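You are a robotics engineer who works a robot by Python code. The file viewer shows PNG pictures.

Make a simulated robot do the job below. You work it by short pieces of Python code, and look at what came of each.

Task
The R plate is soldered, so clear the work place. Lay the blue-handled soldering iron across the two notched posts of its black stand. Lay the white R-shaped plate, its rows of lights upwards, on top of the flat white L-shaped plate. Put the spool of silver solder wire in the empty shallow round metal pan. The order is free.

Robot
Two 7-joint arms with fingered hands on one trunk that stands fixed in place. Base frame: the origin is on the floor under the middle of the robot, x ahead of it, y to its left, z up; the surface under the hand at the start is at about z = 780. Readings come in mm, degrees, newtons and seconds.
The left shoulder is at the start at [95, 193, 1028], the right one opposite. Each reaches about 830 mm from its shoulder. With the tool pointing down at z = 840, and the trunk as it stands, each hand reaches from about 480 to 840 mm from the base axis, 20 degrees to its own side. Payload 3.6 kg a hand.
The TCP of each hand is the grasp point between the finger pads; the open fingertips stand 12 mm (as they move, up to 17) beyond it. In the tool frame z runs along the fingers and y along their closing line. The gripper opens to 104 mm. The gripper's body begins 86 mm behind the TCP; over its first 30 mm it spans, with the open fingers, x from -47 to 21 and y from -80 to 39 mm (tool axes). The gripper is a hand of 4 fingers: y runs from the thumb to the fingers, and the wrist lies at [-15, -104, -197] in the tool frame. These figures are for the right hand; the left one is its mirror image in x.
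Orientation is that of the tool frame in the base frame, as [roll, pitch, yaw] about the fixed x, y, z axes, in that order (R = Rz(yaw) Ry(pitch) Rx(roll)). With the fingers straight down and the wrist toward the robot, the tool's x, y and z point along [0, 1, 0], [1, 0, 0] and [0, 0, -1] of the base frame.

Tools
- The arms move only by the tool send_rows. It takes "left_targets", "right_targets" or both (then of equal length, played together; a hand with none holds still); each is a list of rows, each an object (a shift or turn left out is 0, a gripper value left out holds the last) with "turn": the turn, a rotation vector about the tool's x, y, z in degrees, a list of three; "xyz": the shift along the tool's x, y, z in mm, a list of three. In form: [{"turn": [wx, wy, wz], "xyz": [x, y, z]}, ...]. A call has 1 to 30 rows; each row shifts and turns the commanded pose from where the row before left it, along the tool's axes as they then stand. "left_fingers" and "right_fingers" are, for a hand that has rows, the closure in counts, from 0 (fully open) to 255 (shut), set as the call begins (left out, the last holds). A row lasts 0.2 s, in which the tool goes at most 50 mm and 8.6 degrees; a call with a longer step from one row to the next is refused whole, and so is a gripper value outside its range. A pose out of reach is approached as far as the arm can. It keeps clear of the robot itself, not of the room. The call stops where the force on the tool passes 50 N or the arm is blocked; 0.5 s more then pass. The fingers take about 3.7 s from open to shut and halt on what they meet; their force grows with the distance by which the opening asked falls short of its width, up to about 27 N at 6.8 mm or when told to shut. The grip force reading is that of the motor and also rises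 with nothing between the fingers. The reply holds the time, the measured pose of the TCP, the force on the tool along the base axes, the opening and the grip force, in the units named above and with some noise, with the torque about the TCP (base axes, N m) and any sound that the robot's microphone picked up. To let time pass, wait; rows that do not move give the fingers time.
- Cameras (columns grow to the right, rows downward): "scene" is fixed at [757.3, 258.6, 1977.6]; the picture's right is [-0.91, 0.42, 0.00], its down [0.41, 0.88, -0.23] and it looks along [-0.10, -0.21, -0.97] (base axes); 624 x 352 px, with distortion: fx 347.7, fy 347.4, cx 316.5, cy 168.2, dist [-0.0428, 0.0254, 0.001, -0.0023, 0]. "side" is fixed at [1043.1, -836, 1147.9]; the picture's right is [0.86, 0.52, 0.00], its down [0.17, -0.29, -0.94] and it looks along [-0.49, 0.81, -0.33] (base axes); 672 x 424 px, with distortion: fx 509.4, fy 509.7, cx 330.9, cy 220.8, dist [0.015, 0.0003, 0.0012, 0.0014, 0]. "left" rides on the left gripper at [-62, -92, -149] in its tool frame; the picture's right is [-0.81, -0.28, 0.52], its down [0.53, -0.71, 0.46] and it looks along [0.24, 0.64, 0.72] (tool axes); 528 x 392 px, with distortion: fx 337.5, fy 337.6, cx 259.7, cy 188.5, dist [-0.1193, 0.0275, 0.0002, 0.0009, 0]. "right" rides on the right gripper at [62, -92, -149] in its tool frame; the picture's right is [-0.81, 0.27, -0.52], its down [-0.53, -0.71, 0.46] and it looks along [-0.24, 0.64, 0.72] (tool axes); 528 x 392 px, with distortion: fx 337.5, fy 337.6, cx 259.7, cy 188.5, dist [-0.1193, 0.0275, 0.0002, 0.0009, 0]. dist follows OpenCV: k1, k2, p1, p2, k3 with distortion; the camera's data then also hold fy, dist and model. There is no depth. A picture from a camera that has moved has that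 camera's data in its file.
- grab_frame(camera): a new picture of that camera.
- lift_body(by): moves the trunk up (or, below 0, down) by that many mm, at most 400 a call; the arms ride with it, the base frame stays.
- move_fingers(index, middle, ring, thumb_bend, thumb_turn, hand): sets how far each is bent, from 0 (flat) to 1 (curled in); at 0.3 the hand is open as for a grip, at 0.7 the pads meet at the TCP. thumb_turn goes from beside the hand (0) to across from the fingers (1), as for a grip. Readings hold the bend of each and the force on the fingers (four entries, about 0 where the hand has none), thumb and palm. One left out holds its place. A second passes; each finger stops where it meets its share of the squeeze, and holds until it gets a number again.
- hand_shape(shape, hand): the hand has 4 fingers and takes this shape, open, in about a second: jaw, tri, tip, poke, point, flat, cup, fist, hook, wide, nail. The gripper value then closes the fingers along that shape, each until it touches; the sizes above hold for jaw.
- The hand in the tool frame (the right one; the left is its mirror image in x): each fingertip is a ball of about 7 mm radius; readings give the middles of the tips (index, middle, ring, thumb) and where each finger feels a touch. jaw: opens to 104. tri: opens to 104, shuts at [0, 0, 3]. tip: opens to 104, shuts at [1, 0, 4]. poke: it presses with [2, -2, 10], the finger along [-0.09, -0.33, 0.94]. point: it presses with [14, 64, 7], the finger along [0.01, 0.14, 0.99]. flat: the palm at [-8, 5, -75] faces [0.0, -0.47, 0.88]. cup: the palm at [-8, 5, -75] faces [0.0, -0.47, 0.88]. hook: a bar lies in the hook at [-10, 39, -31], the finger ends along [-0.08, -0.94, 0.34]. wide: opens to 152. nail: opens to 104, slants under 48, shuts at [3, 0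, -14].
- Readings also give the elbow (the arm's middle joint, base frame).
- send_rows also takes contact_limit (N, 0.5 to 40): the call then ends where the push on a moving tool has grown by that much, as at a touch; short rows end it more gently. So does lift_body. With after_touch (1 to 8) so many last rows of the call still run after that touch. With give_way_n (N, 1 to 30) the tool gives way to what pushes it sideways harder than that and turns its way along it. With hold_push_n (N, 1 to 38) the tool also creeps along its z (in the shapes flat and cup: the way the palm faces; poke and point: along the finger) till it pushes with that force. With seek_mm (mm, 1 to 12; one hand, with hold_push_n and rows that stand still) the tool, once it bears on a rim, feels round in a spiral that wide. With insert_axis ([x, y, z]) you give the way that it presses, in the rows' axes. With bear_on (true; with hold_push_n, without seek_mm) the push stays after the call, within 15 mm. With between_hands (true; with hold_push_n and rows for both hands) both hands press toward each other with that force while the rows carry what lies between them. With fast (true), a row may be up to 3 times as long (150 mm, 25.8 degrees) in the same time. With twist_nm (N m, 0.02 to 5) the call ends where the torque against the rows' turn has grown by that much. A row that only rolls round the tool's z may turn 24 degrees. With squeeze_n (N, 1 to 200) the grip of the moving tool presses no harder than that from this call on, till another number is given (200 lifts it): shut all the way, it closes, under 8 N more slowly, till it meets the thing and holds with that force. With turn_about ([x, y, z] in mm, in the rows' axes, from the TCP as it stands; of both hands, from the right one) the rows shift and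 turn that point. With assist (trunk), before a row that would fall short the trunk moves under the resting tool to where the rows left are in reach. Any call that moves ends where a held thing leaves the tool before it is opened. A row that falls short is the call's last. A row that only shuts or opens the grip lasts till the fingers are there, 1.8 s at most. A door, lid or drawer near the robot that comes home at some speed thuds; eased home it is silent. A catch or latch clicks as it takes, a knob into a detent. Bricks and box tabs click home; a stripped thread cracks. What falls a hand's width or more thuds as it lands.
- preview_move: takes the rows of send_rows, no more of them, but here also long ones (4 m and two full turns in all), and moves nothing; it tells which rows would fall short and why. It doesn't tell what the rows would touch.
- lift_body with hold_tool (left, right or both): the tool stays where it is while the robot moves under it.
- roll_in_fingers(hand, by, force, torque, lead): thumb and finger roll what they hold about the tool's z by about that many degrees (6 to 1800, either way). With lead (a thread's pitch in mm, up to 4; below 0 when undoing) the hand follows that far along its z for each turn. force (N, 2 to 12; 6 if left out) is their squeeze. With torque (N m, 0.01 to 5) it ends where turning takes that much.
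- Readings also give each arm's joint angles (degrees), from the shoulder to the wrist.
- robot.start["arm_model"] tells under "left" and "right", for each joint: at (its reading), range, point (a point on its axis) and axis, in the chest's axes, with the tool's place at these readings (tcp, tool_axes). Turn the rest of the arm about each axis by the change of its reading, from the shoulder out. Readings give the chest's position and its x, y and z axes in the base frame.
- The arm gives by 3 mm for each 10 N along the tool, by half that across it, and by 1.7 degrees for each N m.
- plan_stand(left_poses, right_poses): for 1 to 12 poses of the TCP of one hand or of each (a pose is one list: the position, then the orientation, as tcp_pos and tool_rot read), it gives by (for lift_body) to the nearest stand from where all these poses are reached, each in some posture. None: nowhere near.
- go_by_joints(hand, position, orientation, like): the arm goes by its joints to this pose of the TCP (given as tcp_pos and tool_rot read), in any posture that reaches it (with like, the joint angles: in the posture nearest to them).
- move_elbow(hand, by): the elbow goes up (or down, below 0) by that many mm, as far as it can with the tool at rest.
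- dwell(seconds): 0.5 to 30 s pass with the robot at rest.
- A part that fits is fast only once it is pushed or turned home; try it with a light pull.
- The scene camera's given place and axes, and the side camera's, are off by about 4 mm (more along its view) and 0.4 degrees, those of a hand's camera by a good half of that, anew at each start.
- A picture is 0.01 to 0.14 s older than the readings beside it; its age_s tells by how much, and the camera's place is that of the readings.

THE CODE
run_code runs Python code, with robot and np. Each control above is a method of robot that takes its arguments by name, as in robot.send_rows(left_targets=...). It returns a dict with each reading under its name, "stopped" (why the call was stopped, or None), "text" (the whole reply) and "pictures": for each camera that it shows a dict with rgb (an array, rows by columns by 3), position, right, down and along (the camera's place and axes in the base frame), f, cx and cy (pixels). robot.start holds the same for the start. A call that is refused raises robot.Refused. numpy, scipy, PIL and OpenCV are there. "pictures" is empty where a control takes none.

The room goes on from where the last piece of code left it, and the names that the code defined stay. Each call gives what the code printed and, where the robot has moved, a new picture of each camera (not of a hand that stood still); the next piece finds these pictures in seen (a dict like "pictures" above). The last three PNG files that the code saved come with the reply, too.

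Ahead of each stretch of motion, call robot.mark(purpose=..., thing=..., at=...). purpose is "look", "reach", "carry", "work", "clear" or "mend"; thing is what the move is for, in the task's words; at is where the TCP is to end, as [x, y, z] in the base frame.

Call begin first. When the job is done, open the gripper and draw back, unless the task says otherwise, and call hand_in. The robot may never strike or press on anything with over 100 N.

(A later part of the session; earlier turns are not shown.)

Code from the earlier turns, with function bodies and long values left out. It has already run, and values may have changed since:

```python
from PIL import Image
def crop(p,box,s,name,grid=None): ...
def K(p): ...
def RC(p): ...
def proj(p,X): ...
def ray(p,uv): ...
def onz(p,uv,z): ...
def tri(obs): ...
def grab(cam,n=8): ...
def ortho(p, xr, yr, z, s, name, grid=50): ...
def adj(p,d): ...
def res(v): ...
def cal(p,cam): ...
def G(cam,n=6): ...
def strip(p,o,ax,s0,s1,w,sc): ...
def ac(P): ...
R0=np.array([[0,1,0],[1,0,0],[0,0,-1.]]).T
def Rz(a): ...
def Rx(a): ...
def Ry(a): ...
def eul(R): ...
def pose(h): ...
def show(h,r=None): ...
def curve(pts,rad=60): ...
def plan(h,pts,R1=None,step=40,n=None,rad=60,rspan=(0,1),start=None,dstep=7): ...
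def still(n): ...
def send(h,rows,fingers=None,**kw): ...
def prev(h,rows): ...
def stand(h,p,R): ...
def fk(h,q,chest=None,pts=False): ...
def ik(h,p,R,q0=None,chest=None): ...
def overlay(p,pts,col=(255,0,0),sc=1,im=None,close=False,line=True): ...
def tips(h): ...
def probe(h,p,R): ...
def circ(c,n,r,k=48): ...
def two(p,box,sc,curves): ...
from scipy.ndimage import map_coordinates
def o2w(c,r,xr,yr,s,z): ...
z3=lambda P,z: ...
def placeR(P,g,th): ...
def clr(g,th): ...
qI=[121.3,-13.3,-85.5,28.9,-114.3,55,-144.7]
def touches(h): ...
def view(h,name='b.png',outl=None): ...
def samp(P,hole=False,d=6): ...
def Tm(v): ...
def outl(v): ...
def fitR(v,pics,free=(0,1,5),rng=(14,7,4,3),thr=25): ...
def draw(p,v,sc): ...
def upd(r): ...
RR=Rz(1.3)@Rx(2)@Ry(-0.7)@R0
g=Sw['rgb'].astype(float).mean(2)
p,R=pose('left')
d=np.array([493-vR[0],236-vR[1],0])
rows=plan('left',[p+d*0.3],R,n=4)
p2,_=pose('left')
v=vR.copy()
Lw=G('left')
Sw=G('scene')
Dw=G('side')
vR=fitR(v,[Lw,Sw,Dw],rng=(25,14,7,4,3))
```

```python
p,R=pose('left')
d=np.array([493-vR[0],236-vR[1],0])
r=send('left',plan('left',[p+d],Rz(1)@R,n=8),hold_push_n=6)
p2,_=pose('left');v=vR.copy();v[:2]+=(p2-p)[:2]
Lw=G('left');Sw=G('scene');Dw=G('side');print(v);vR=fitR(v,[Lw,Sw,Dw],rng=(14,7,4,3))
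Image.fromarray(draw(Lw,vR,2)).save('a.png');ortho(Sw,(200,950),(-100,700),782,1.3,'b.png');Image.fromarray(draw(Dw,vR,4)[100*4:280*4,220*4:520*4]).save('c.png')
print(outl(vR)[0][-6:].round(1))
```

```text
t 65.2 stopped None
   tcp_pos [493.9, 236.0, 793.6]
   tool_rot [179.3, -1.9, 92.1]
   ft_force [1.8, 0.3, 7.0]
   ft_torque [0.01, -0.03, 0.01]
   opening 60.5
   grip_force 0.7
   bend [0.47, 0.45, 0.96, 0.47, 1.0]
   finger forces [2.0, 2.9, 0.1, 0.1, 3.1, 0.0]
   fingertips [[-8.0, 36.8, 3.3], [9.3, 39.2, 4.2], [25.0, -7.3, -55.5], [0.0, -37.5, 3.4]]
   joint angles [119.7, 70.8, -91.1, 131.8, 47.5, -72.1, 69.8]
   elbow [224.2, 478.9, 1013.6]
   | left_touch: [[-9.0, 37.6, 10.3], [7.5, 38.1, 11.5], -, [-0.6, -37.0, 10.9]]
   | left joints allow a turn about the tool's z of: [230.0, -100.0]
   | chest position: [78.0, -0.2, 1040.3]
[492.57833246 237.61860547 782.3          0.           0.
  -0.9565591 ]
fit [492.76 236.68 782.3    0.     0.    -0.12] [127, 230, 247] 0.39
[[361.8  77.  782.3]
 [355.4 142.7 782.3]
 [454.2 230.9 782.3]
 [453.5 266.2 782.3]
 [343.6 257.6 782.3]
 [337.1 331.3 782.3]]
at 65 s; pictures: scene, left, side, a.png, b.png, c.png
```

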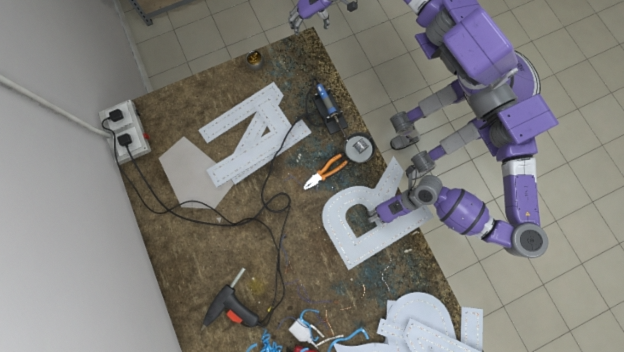

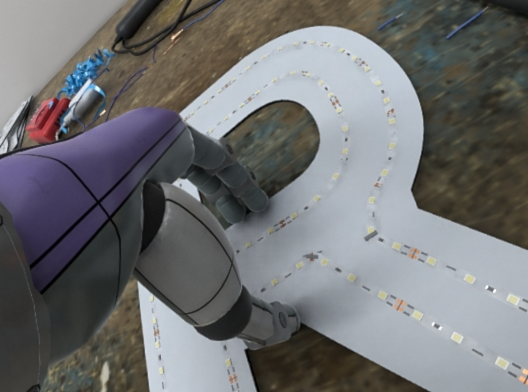

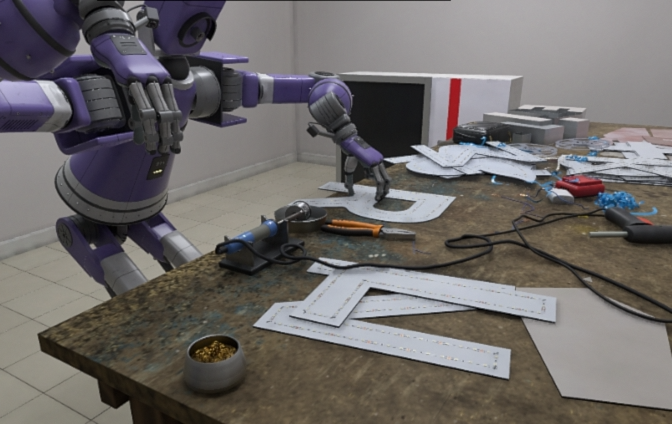

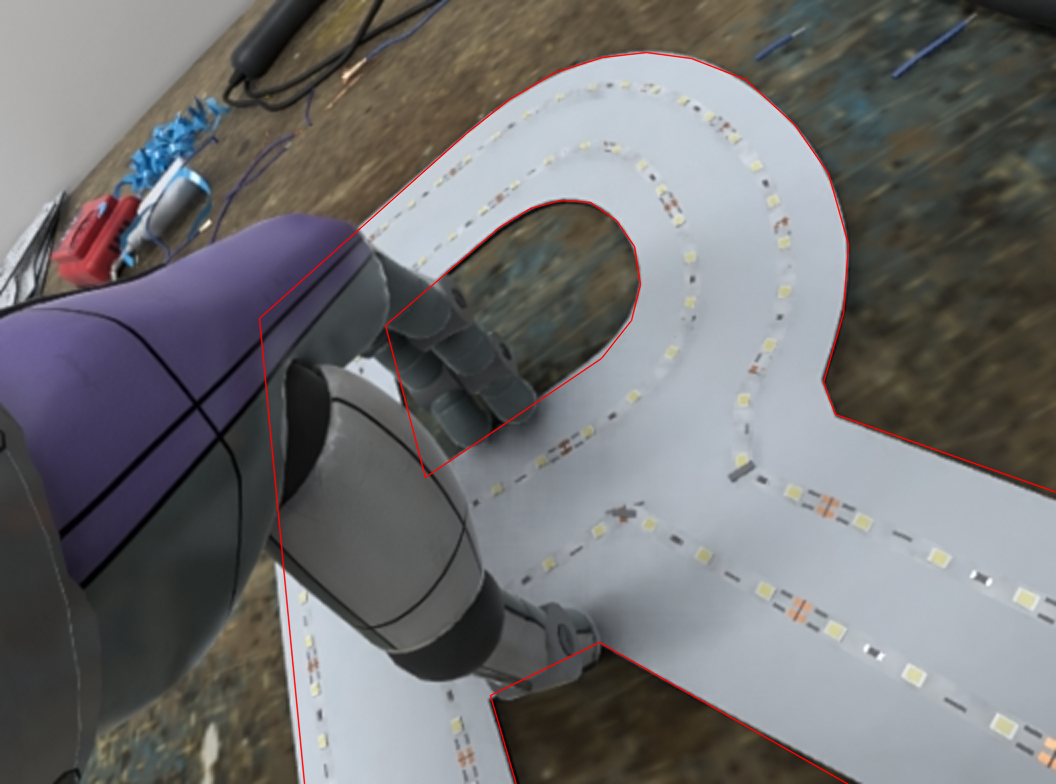

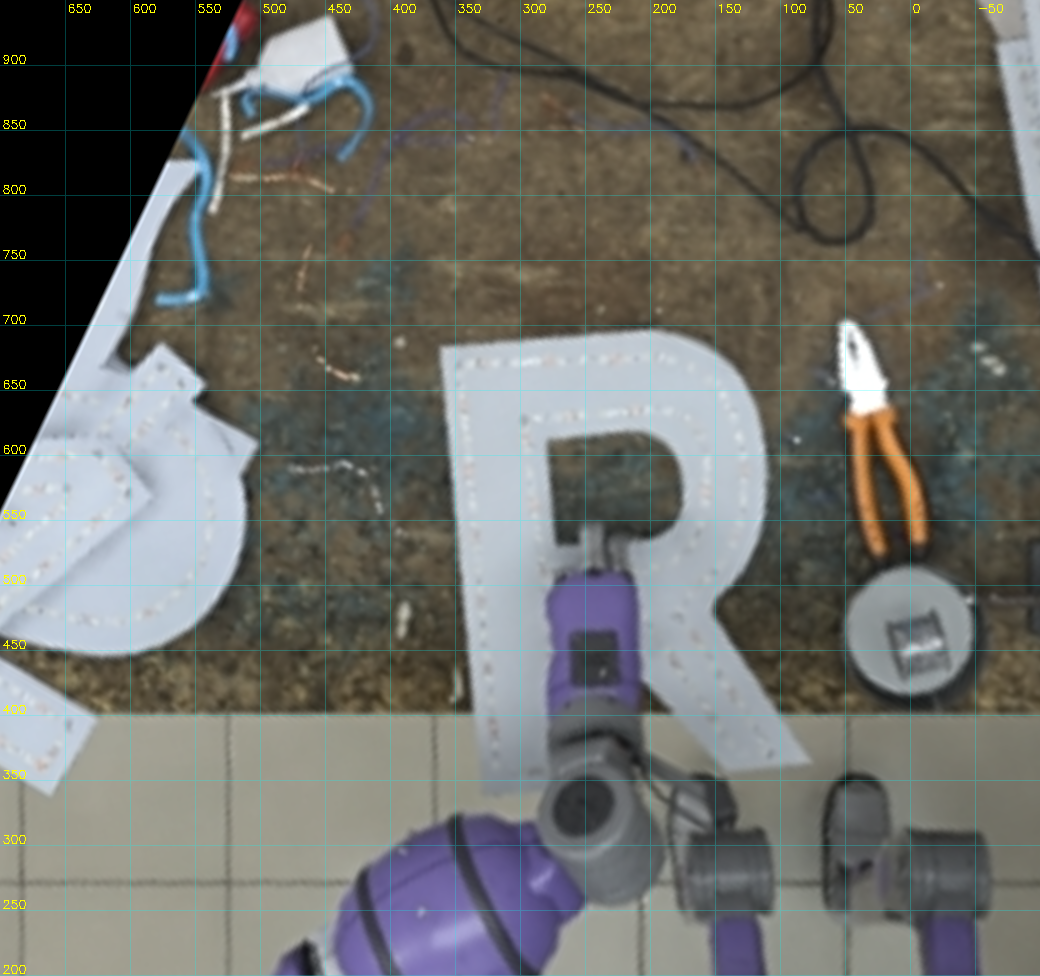

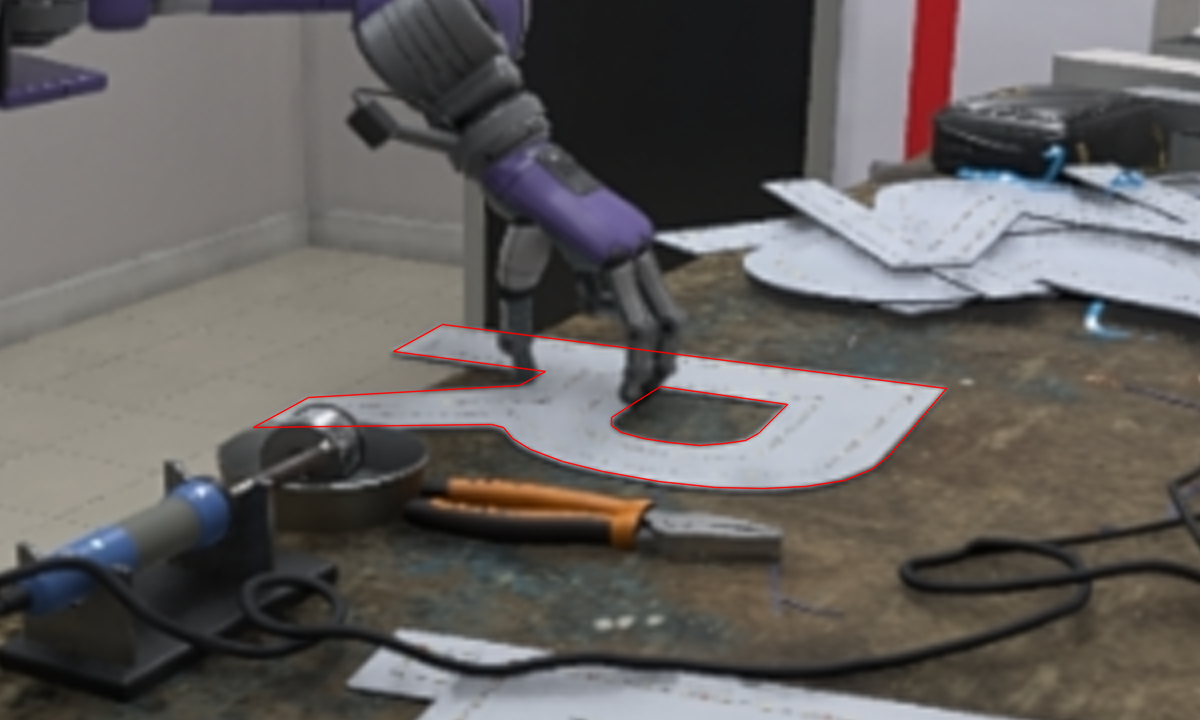

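```python
RL=Rz(-80)@Ry(-25)@R0; tL=np.array([347,303,782.5])-RL@[0,36,10.5]
def graspPose(tilt,depth=9.0):
    # plate tipped about the bench edge; depth: tip centres that far under the plate's top
    M=Ry(-tilt); piv=np.array([400,0,780.])
    c=piv+M@(np.array([vR[0],vR[1]+6,782.3])-piv)
    Rg=M@Rz(vR[5]+2)@R0
    return c+Rg[:,2]*(depth-3.2),Rg
tG,RG=graspPose(12)
print(tL,tG)
p,R=pose('left')
n=18
rl=plan('left',[p+[0,0,65],tL+[0,0,90],tL+[0,0,10]],RL,n=n,rspan=(.1,.85),rad=40)
preG=tG-RG[:,2]*60
rr=plan('right',[[500,150,940],preG-RG[:,2]*35,preG],RG,n=n,rad=80)
print(max(np.linalg.norm(x['xyz']) for x in rr),max(np.linalg.norm(x['turn']) for x in rl))
rl2=plan('left',[tL-[0,0,10]],RL,n=4,start=(tL+[0,0,10],RL));rr2=plan('right',[tG],RG,n=4,start=(preG,RG))
print(robot.preview_move(left_targets=rl+rl2,right_targets=rr+rr2)['text'])
```

```text
[340.5638046  339.50147795 776.80197434] [491.4588273  242.67616042 795.86198178]
41.158945722649406 7.117306372497955
every row is in reach
left fingertips at the last pose, as now bent (base frame): [[337.0, 302.0, 777.0], [354.0, 303.0, 778.0], [358.0, 372.0, 812.0], [333.0, 370.0, 746.0]]
right fingertips at the last pose, as now bent (base frame): [[536.0, 249.0, 801.0], [537.0, 232.0, 801.0], [537.0, 216.0, 805.0], [445.0, 240.0, 783.0]]
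at 65 s; pictures: scene, side
```

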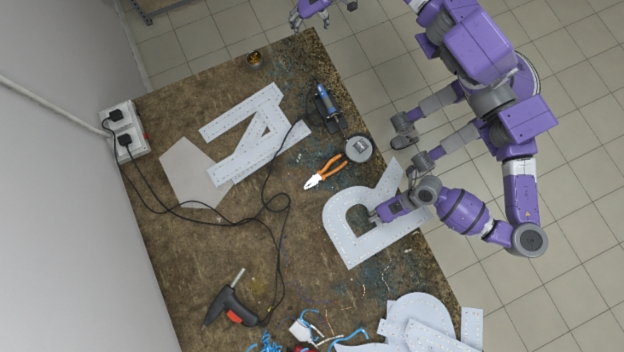

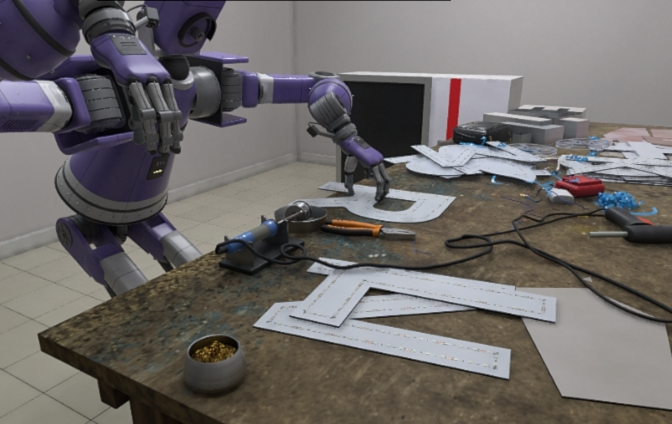

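```python
tG,RG=graspPose(14.5,7)
preG=tG-RG[:,2]*55
rr=plan('right',[[495,130,945],preG-RG[:,2]*40,preG],RG,n=n,rad=80)
robot.mark(purpose='reach',thing='white R-shaped plate',at=tG.round(0).tolist())
r=upd(robot.send_rows(left_targets=rl,right_targets=rr,right_fingers=30));show('left');show('right')
Lw=G('left');Rw=G('right');Sw=G('scene');Dw=G('side')
vR=fitR(vR,[Lw,Rw,Sw,Dw],rng=(7,4,3))
print(tips('left').round(1),tips('right').round(1))
crop(Dw,(220,60,500,260),5,'a.png');crop(Sw,(300,120,540,310),5,'b.png')
```

```text
t 66.4 stopped stopped in row 4 (left hand): the held thing left the tool; the commanded pose is now the measured one
   tcp_pos [491.4, 236.5, 830.2]
   tool_rot [178.6, -1.1, 89.4]
   ft_force [0.8, -0.4, -1.0]
   ft_torque [-0.05, 0.01, 0.0]
   opening 60.9
   grip_force 0.1
   bend [0.46, 0.46, 0.95, 0.47, 0.99]
   finger forces [0.0, 0.1, 0.0, 0.0, 0.1, 0.1]
   fingertips [[-7.7, 38.5, 4.3], [8.8, 38.0, 3.8], [25.0, -7.3, -55.5], [0.0, -37.8, 3.1]]
   joint angles [122.9, 73.3, -87.2, 132.9, 54.5, -72.3, 64.0]
   elbow [215.1, 480.6, 1024.6]
   | left joints allow a turn about the tool's z of: [220.0, -110.0]
   | right joints allow a turn about the tool's z of: [60.0, -40.0]
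   | chest position: [78.2, 0.1, 1040.3]
   | stopped in row 4 (left hand): the held thing left the tool; the commanded pose is now the measured one
t 66.4 stopped stopped in row 4 (left hand): the held thing left the tool; the commanded pose is now the measured one
   tcp_pos [485.6, -283.4, 1006.4]
   tool_rot [178.1, -0.1, 77.5]
   ft_force [-0.4, -0.7, 0.1]
   ft_torque [0.0, 0.02, -0.02]
   opening 93.2
   grip_force 0.1
   bend [0.34, 0.35, 0.35, 0.34, 0.98]
   finger forces [0.1, 0.0, 0.0, 0.0, 0.0, 0.0]
   fingertips [[5.6, 53.4, 3.5], [-10.9, 52.7, 4.4], [-26.8, 53.4, 0.5], [0.0, -52.2, 2.8]]
   joint angles [140.9, 71.4, -70.4, 123.3, -102.7, 97.4, -119.9]
   elbow [213.5, -478.6, 1070.8]
   | left joints allow a turn about the tool's z of: [220.0, -110.0]
   | right joints allow a turn about the tool's z of: [60.0, -40.0]
   | chest position: [78.2, 0.1, 1040.3]
   | stopped in row 4 (left hand): the held thing left the tool; the commanded pose is now the measured one
fit [490.62 237.18 782.3    0.     0.     0.21] [145, 242, 270] 0.4
[[529.9 228.5 826.7]
 [529.6 245.  827.5]
 [483.  260.5 886. ]
 [453.7 237.  826.2]] [[ 539.  -289.5 1004.7]
 [ 534.8 -305.5 1003.7]
 [ 531.9 -321.1 1007.6]
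 [ 434.8 -272.1 1001.9]]
at 66 s; pictures: scene, right, left, side, a.png, b.png
```

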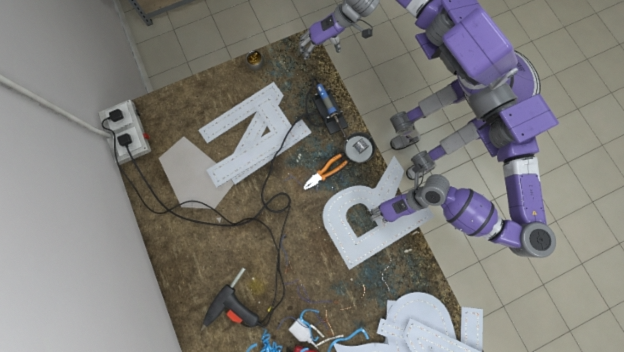

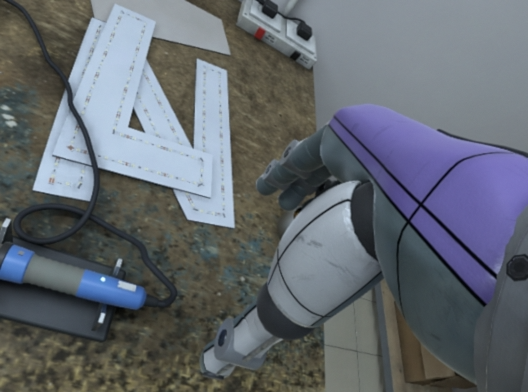

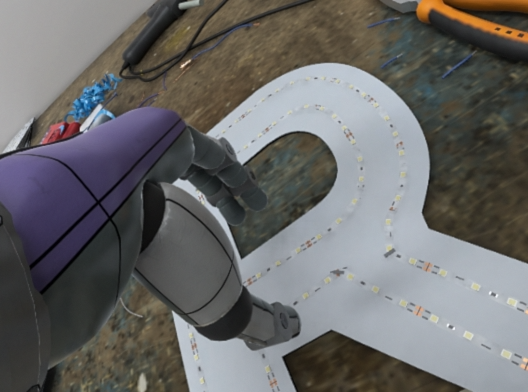

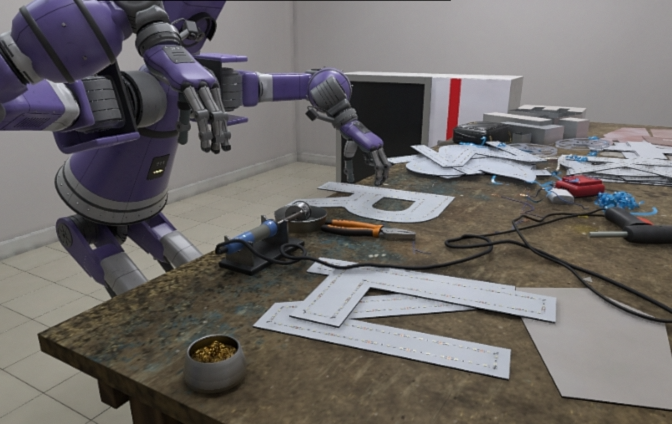

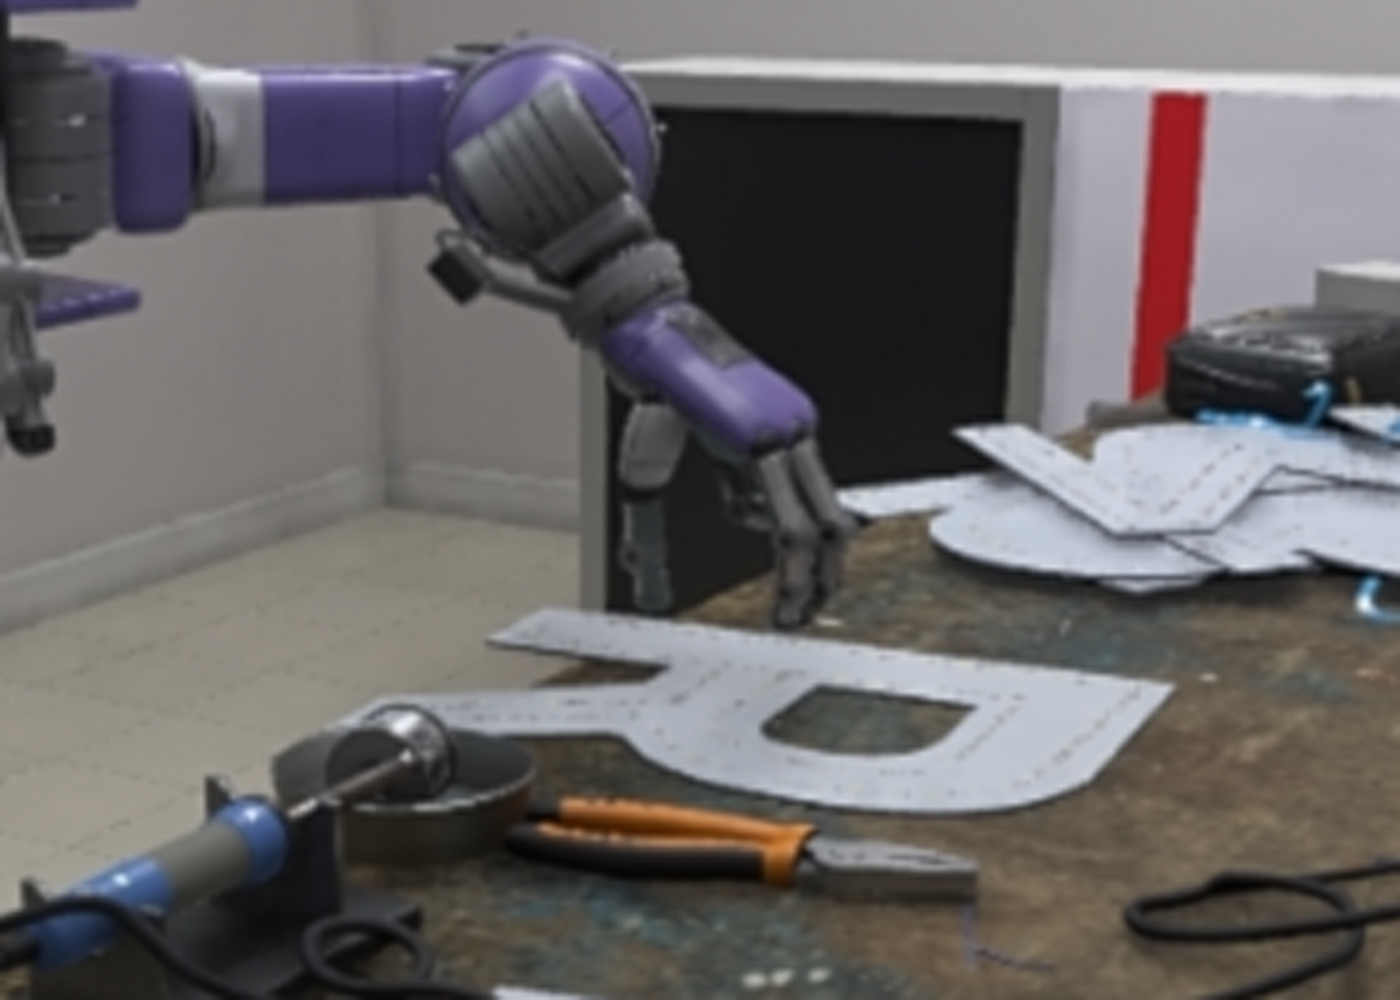

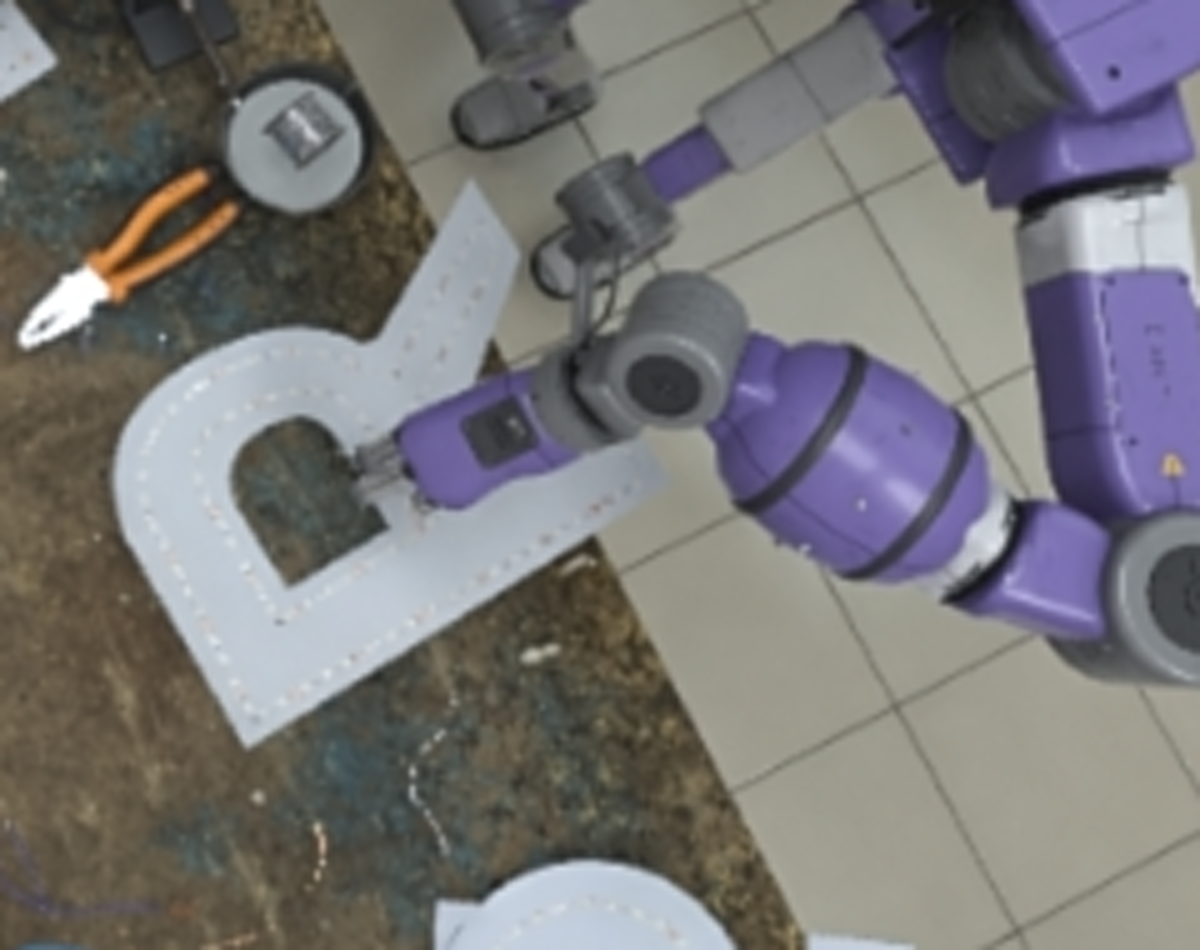

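```python
Rw_cord=Rw;Dw_cord=Dw
tG,RG=graspPose(15,7); preG=tG-RG[:,2]*55
tL=np.array([345,303,782.5])-RL@[0,36,10.5]
p,R=pose('left');n=17
rl=plan('left',[p+[-25,15,35],tL+[0,0,90],tL+[0,0,10]],RL,n=n,rspan=(0,.8),rad=40)
rr=plan('right',[[495,130,945],preG-RG[:,2]*40,preG],RG,n=n,rad=80)
r=upd(robot.send_rows(left_targets=rl,right_targets=rr));show('left');show('right')
Lw=G('left');Rw=G('right');Sw=G('scene');Dw=G('side')
vR=fitR(vR,[Lw,Rw,Sw,Dw],rng=(7,4,3))
print(tips('left').round(1),tips('right').round(1))
crop(Dw,(220,60,500,260),5,'a.png');crop(Sw,(300,120,540,310),5,'b.png')
```

```text
t 70.3 stopped None
   tcp_pos [339.0, 341.0, 787.3]
   tool_rot [155.0, 0.2, 10.2]
   ft_force [0.3, 0.5, 0.6]
   ft_torque [0.03, -0.02, -0.04]
   opening 60.9
   grip_force 0.1
   bend [0.46, 0.46, 0.95, 0.47, 0.99]
   finger forces [0.1, 0.1, 0.1, 0.0, 0.0, 0.0]
   fingertips [[-7.7, 38.5, 4.3], [8.8, 38.0, 3.8], [25.0, -7.3, -55.5], [0.0, -37.8, 3.1]]
   joint angles [130.9, 103.4, -113.4, 105.0, 149.8, -70.6, -100.6]
   elbow [49.3, 503.6, 1013.3]
   | left joints allow a turn about the tool's z of: [110.0, -80.0]
   | right joints allow a turn about the tool's z of: [0.0, -80.0]
   | chest position: [78.3, -0.1, 1040.1]
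t 70.3 stopped None
   tcp_pos [472.6, 244.7, 857.3]
   tool_rot [165.1, 0.4, 92.0]
   ft_force [-0.5, -0.6, 0.1]
   ft_torque [0.0, -0.01, 0.0]
   opening 93.2
   grip_force 0.0
   bend [0.34, 0.35, 0.35, 0.34, 0.98]
   finger forces [0.1, 0.0, 0.0, 0.0, 0.0, 0.0]
   fingertips [[5.6, 53.4, 3.5], [-10.9, 52.7, 4.4], [-26.8, 53.4, 0.5], [0.0, -52.2, 2.8]]
   joint angles [131.8, -20.3, -95.5, 87.1, -134.5, 97.2, -75.6]
   elbow [375.4, -56.9, 1054.3]
   | left joints allow a turn about the tool's z of: [110.0, -80.0]
   | right joints allow a turn about the tool's z of: [0.0, -80.0]
   | chest position: [78.3, -0.1, 1040.1]
fit [489.54 236.18 782.3    0.     0.     0.42] [36, 144, 234, 261] 0.4
[[338.  303.5 799.7]
 [354.1 307.1 799.9]
 [358.4 375.1 834.4]
 [333.1 373.4 768.5]] [[524.9 252.2 867.6]
 [525.  235.7 866.7]
 [525.2 219.8 870.7]
 [422.9 242.9 841.2]]
at 70 s; pictures: scene, right, left, side, a.png, b.png
```

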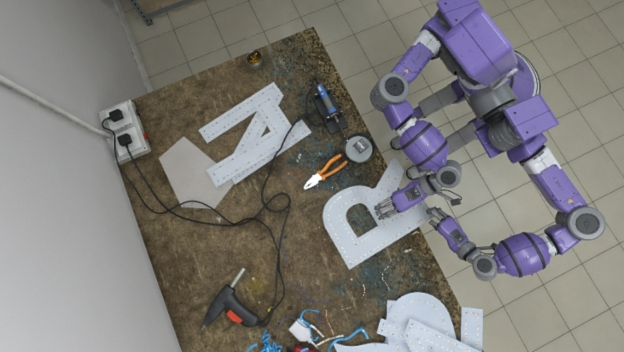

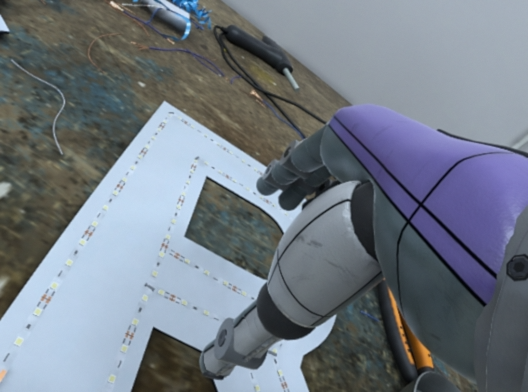

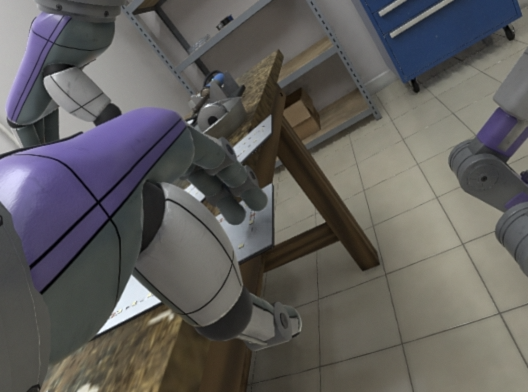

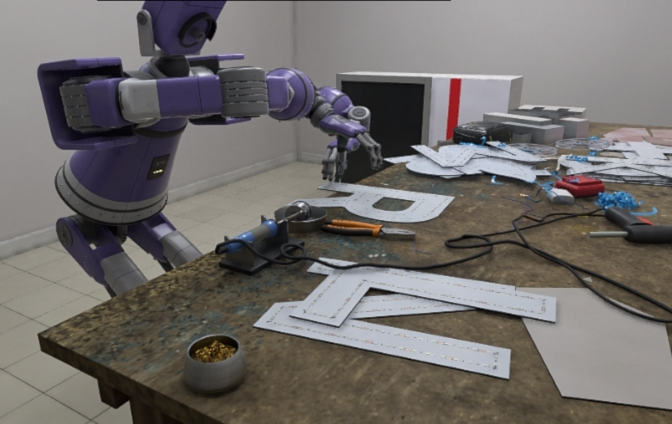

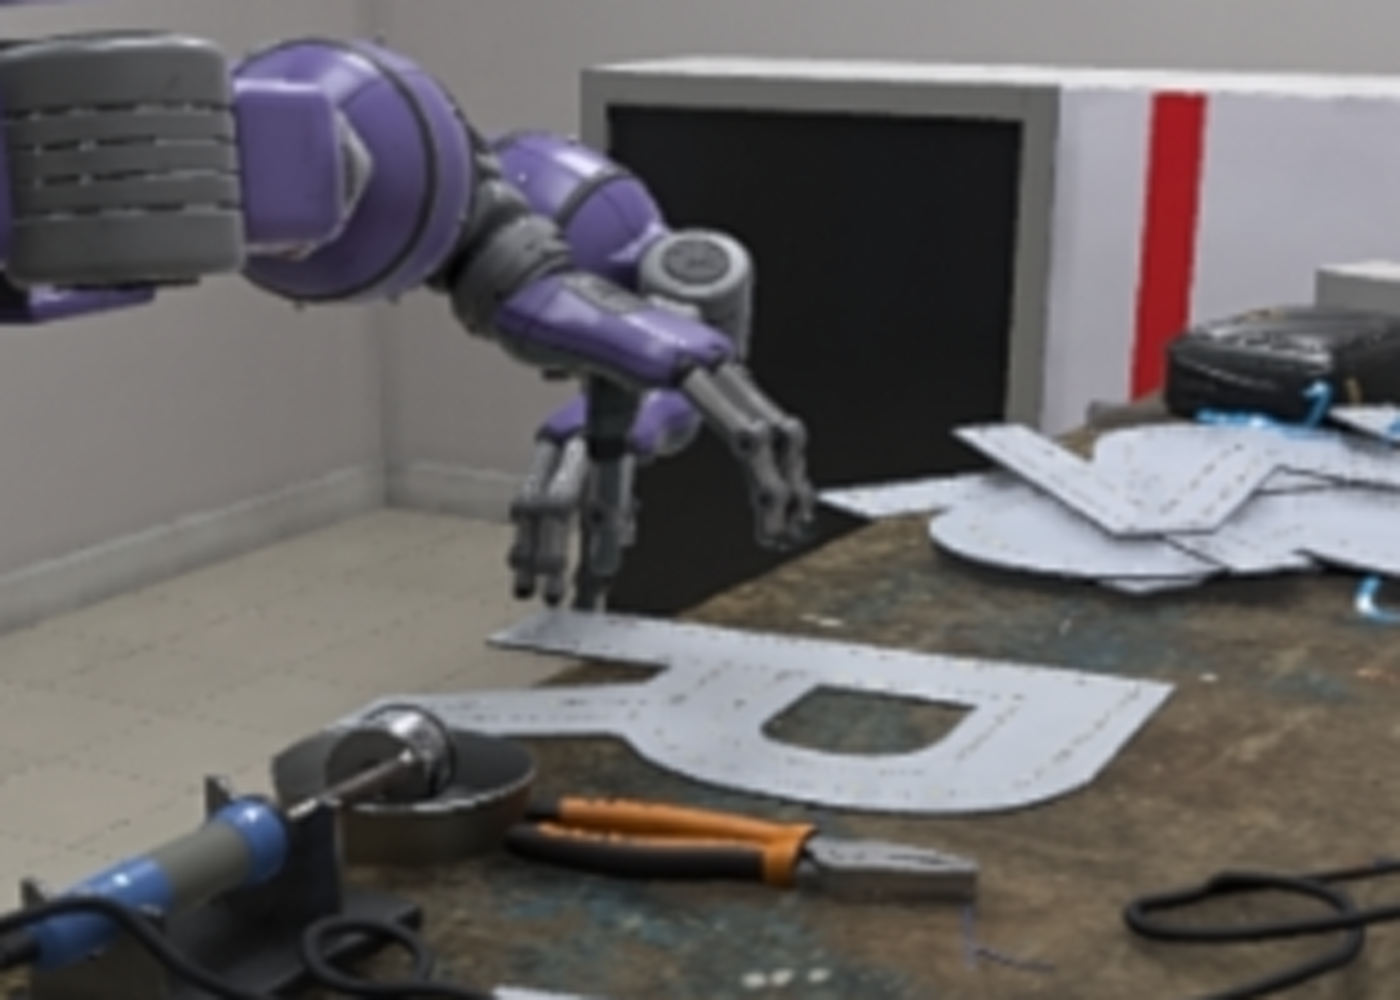

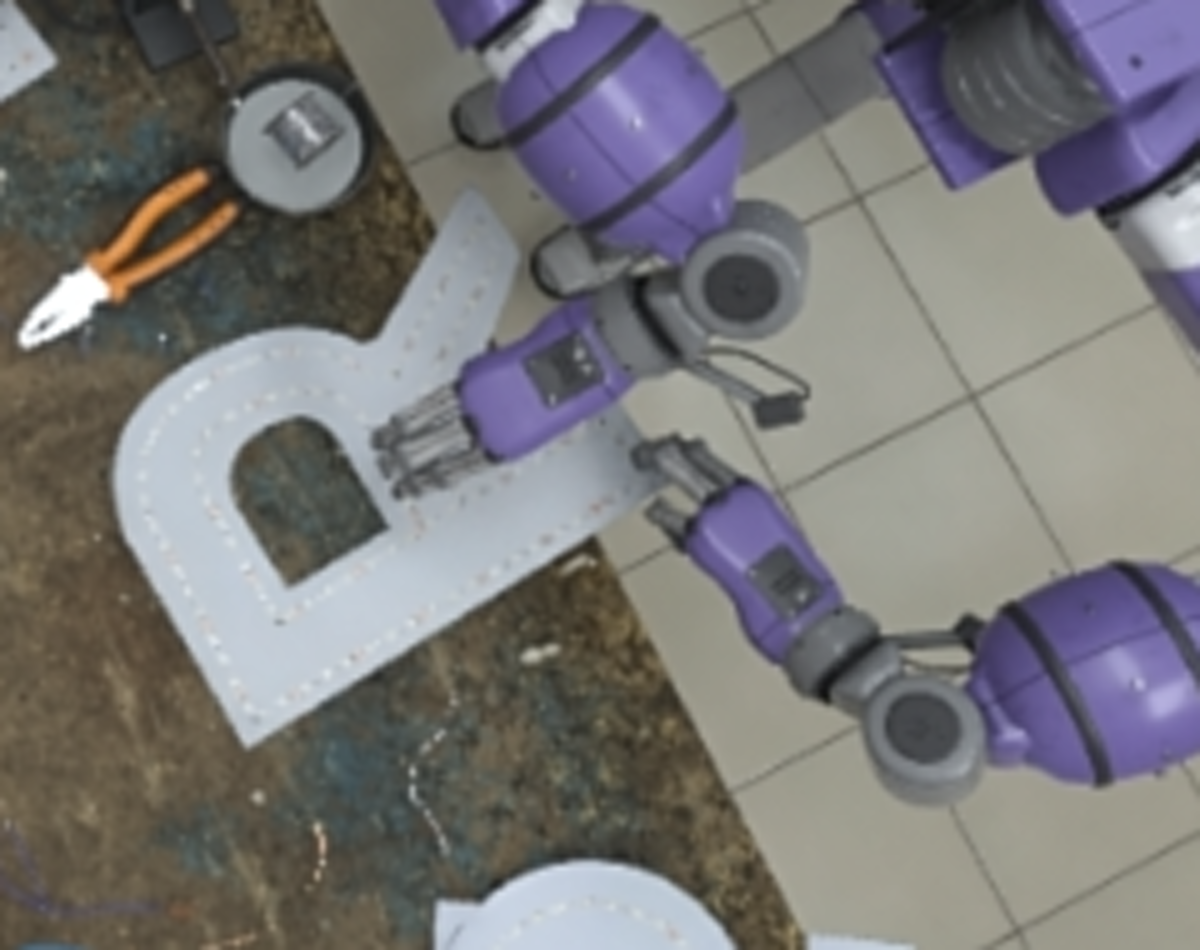

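```python
vR=np.array([490.3,236.9,782.3,0,0,0.25])
p,R=pose('left')
robot.mark(purpose='work',thing='white R-shaped plate',at=(p+[1,-2,-24]).round(0).tolist())
r=send('left',plan('left',[p+[1,-2,-24]],RL,n=8),contact_limit=20)
print(np.round(touches('left'),1))
Lw=G('left');Rw=G('right');Sw=G('scene');Dw=G('side')
def tilted(t):
    c=np.array([400,0,780.])+Ry(-t)@(vR[:3]-[400,0,780]); return np.r_[c,0,-t,vR[5]]
for t in (8,11,14): vT=fitR(tilted(t),[Rw,Sw,Dw],free=range(6))
Image.fromarray(draw(Dw,vT,5)[60*5:260*5,220*5:500*5]).save('a.png');Image.fromarray(draw(Rw,vT,2)).save('b.png')
```

```text
t 72.2 stopped None
   tcp_pos [339.6, 337.0, 765.8]
   tool_rot [154.5, -0.1, 9.7]
   ft_force [0.1, 1.7, 6.3]
   ft_torque [-0.21, -0.11, -0.03]
   opening 61.1
   grip_force 0.0
   bend [0.46, 0.46, 0.95, 0.47, 0.99]
   finger forces [0.0, 5.9, 0.0, 0.2, 0.0, 0.0]
   fingertips [[-7.7, 38.5, 4.3], [8.8, 38.0, 3.8], [25.0, -7.3, -55.5], [0.0, -37.8, 3.1]]
   joint angles [129.4, 101.3, -116.9, 103.2, 151.9, -68.6, -105.9]
   elbow [58.5, 505.2, 1017.2]
   | left_touch: [-, [12.7, 37.8, 11.9], -, -]
   | left joints allow a turn about the tool's z of: [110.0, -80.0]
   | chest position: [78.0, -0.2, 1040.1]
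[[358.7 300.5 771.4]]
fit [485.17 236.09 807.04  -0.11 -16.44   0.64] [134, 223, 233] 0.23
fit [485.15 236.09 807.    -0.1  -16.45   0.63] [134, 223, 233] 0.2
fit [485.17 236.09 807.01  -0.11 -16.45   0.64] [134, 223, 233] 0.21
at 72 s; pictures: scene, left, side, a.png, b.png
```

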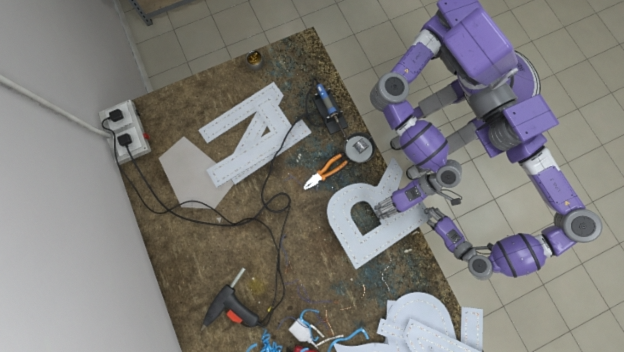

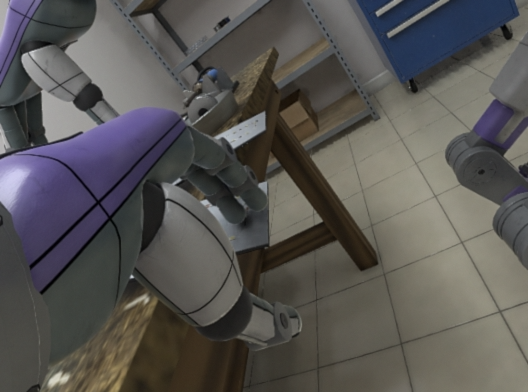

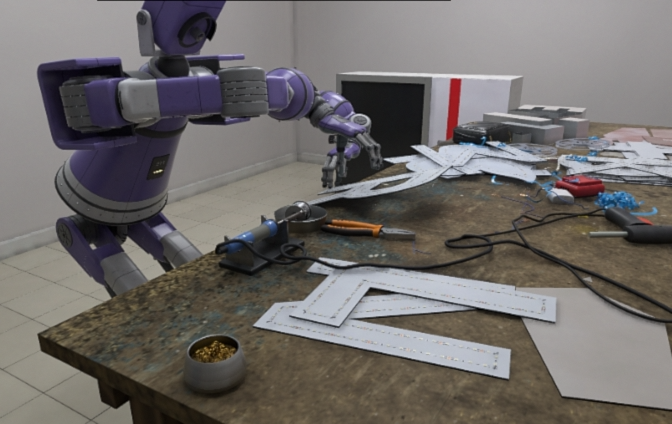

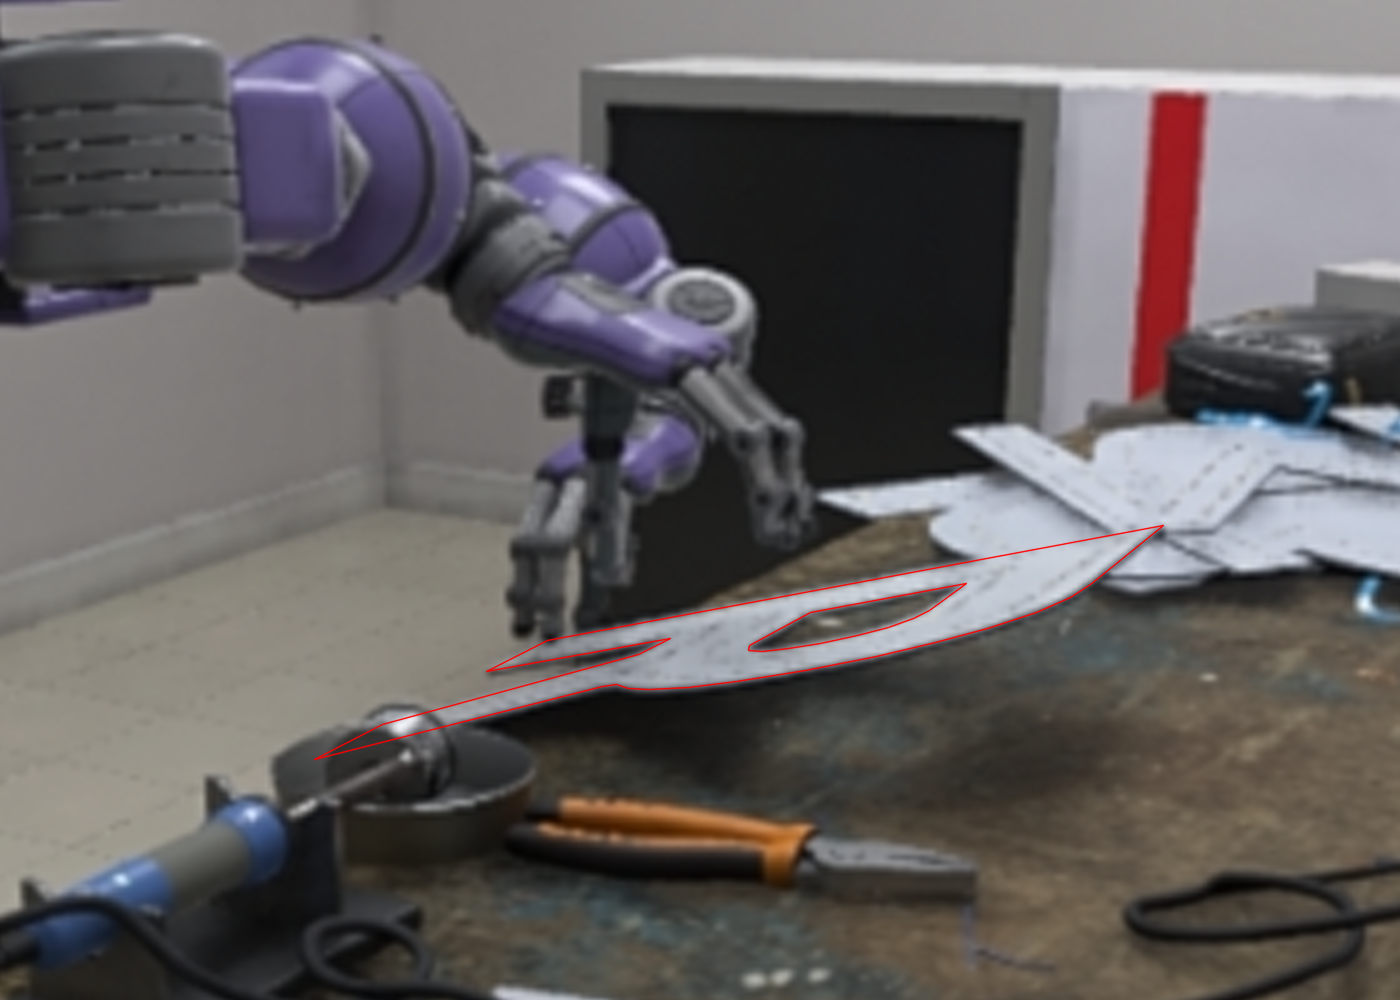

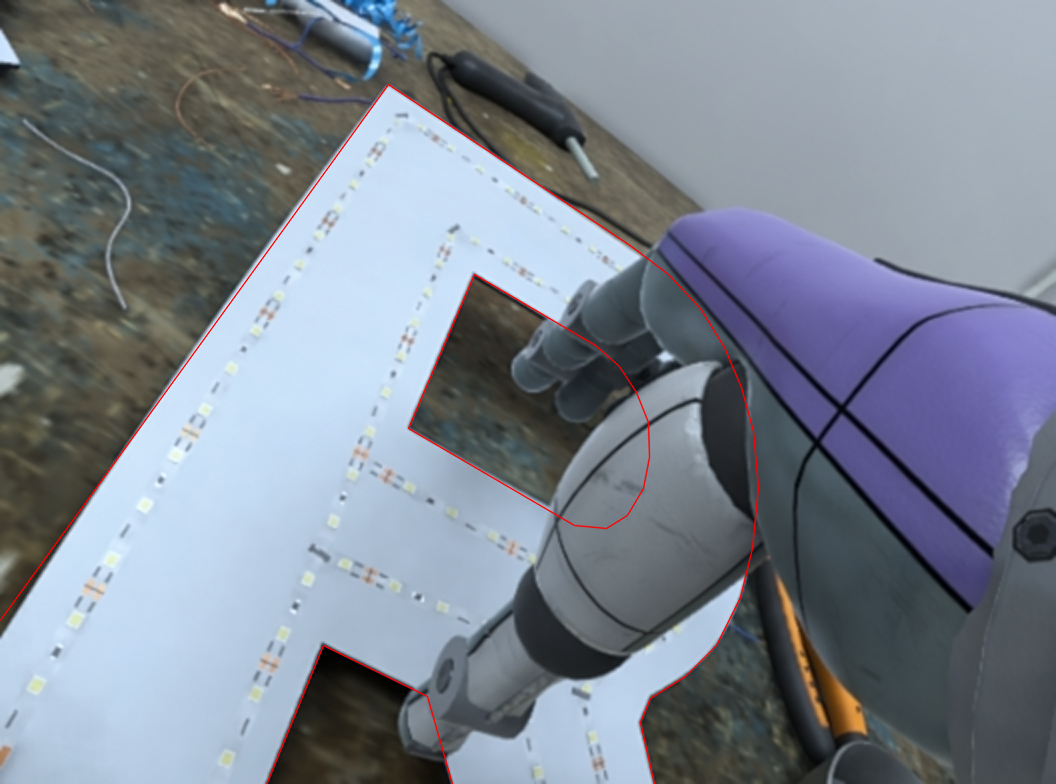

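```python
M,t=Tm(vT)
RG=M@Rz(2)@Ry(0.5)@R0
tG=t+M@[0.5,6,0]+RG[:,2]*(6.2-3.0)
print(tG,eul(RG))
robot.mark(purpose='reach',thing='white R-shaped plate',at=tG.round(0).tolist())
r=send('right',plan('right',[tG-RG[:,2]*20,tG],RG,n=8,rspan=(0,.5)),fingers=45,contact_limit=4)
def rel(h,v):
    M,t=Tm(v); print('tips in plate frame',((tips(h)-t)@M).round(1).tolist()); T=touches(h)
    if T: print('touch in plate frame',((np.array(T)-t)@M).round(1).tolist(),np.round(T,1).tolist())
    p,R=pose(h); print('tcp in plate',((p-t)@M).round(1),eul(M.T@R@R0.T).round(1))
Lw=G('left');Rw=G('right');Sw=G('scene');Dw=G('side')
vT=fitR(vT,[Rw,Sw,Dw],free=range(6),rng=(7,4,3));rel('right',vT);print(r['left_ft_force'])
Image.fromarray(draw(Dw,vT,8)[110*8:240*8,270*8:470*8]).save('a.png');Image.fromarray(draw(Rw,vT,2)).save('b.png');crop(Lw,(0,0,330,392),3,'c.png')
```

```text
[486.4637465  242.09687666 804.06834493] [164.0667749    0.67101026  92.52596205]
t 74.9 stopped None
   tcp_pos [486.7, 241.3, 804.8]
   tool_rot [164.2, 0.8, 92.7]
   ft_force [-0.5, 0.1, 3.5]
   ft_torque [0.0, 0.19, -0.02]
   opening 85.1
   grip_force 0.0
   bend [0.37, 0.37, 0.37, 0.37, 0.98]
   finger forces [0.1, 0.1, 0.0, 0.0, 3.7, 0.0]
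   fingertips [[6.0, 50.3, 3.7], [-10.7, 49.7, 3.9], [-27.1, 50.0, 0.2], [0.4, -51.4, 3.4]]
   joint angles [121.5, -19.2, -97.7, 85.0, -145.5, 96.1, -78.1]
   elbow [377.1, -63.0, 999.2]
   | left_touch: [-, [13.4, 37.6, 11.9], -, -]
   | right_touch: [-, -, -, [3.6, -56.8, 10.4]]
   | right joints allow a turn about the tool's z of: [10.0, -80.0]
   | chest position: [78.0, -0.6, 1040.6]
fit [483.66 235.07 807.69   0.03 -17.09   0.16] [112, 202, 205] 0.21
tips in plate frame [[51.9, 14.5, -8.5], [52.1, -2.2, -8.7], [53.3, -18.5, -5.0], [-49.4, 4.2, -5.9]]
touch in plate frame [[-55.0, 7.2, -12.8]] [[434.8, 242.1, 779.3]]
tcp in plate [ 2.1  6.2 -3.7] [-0.1  1.3  2.7]
[-1.1, -0.7, 6.2]
at 75 s; pictures: scene, right, side, a.png, b.png, c.png
```

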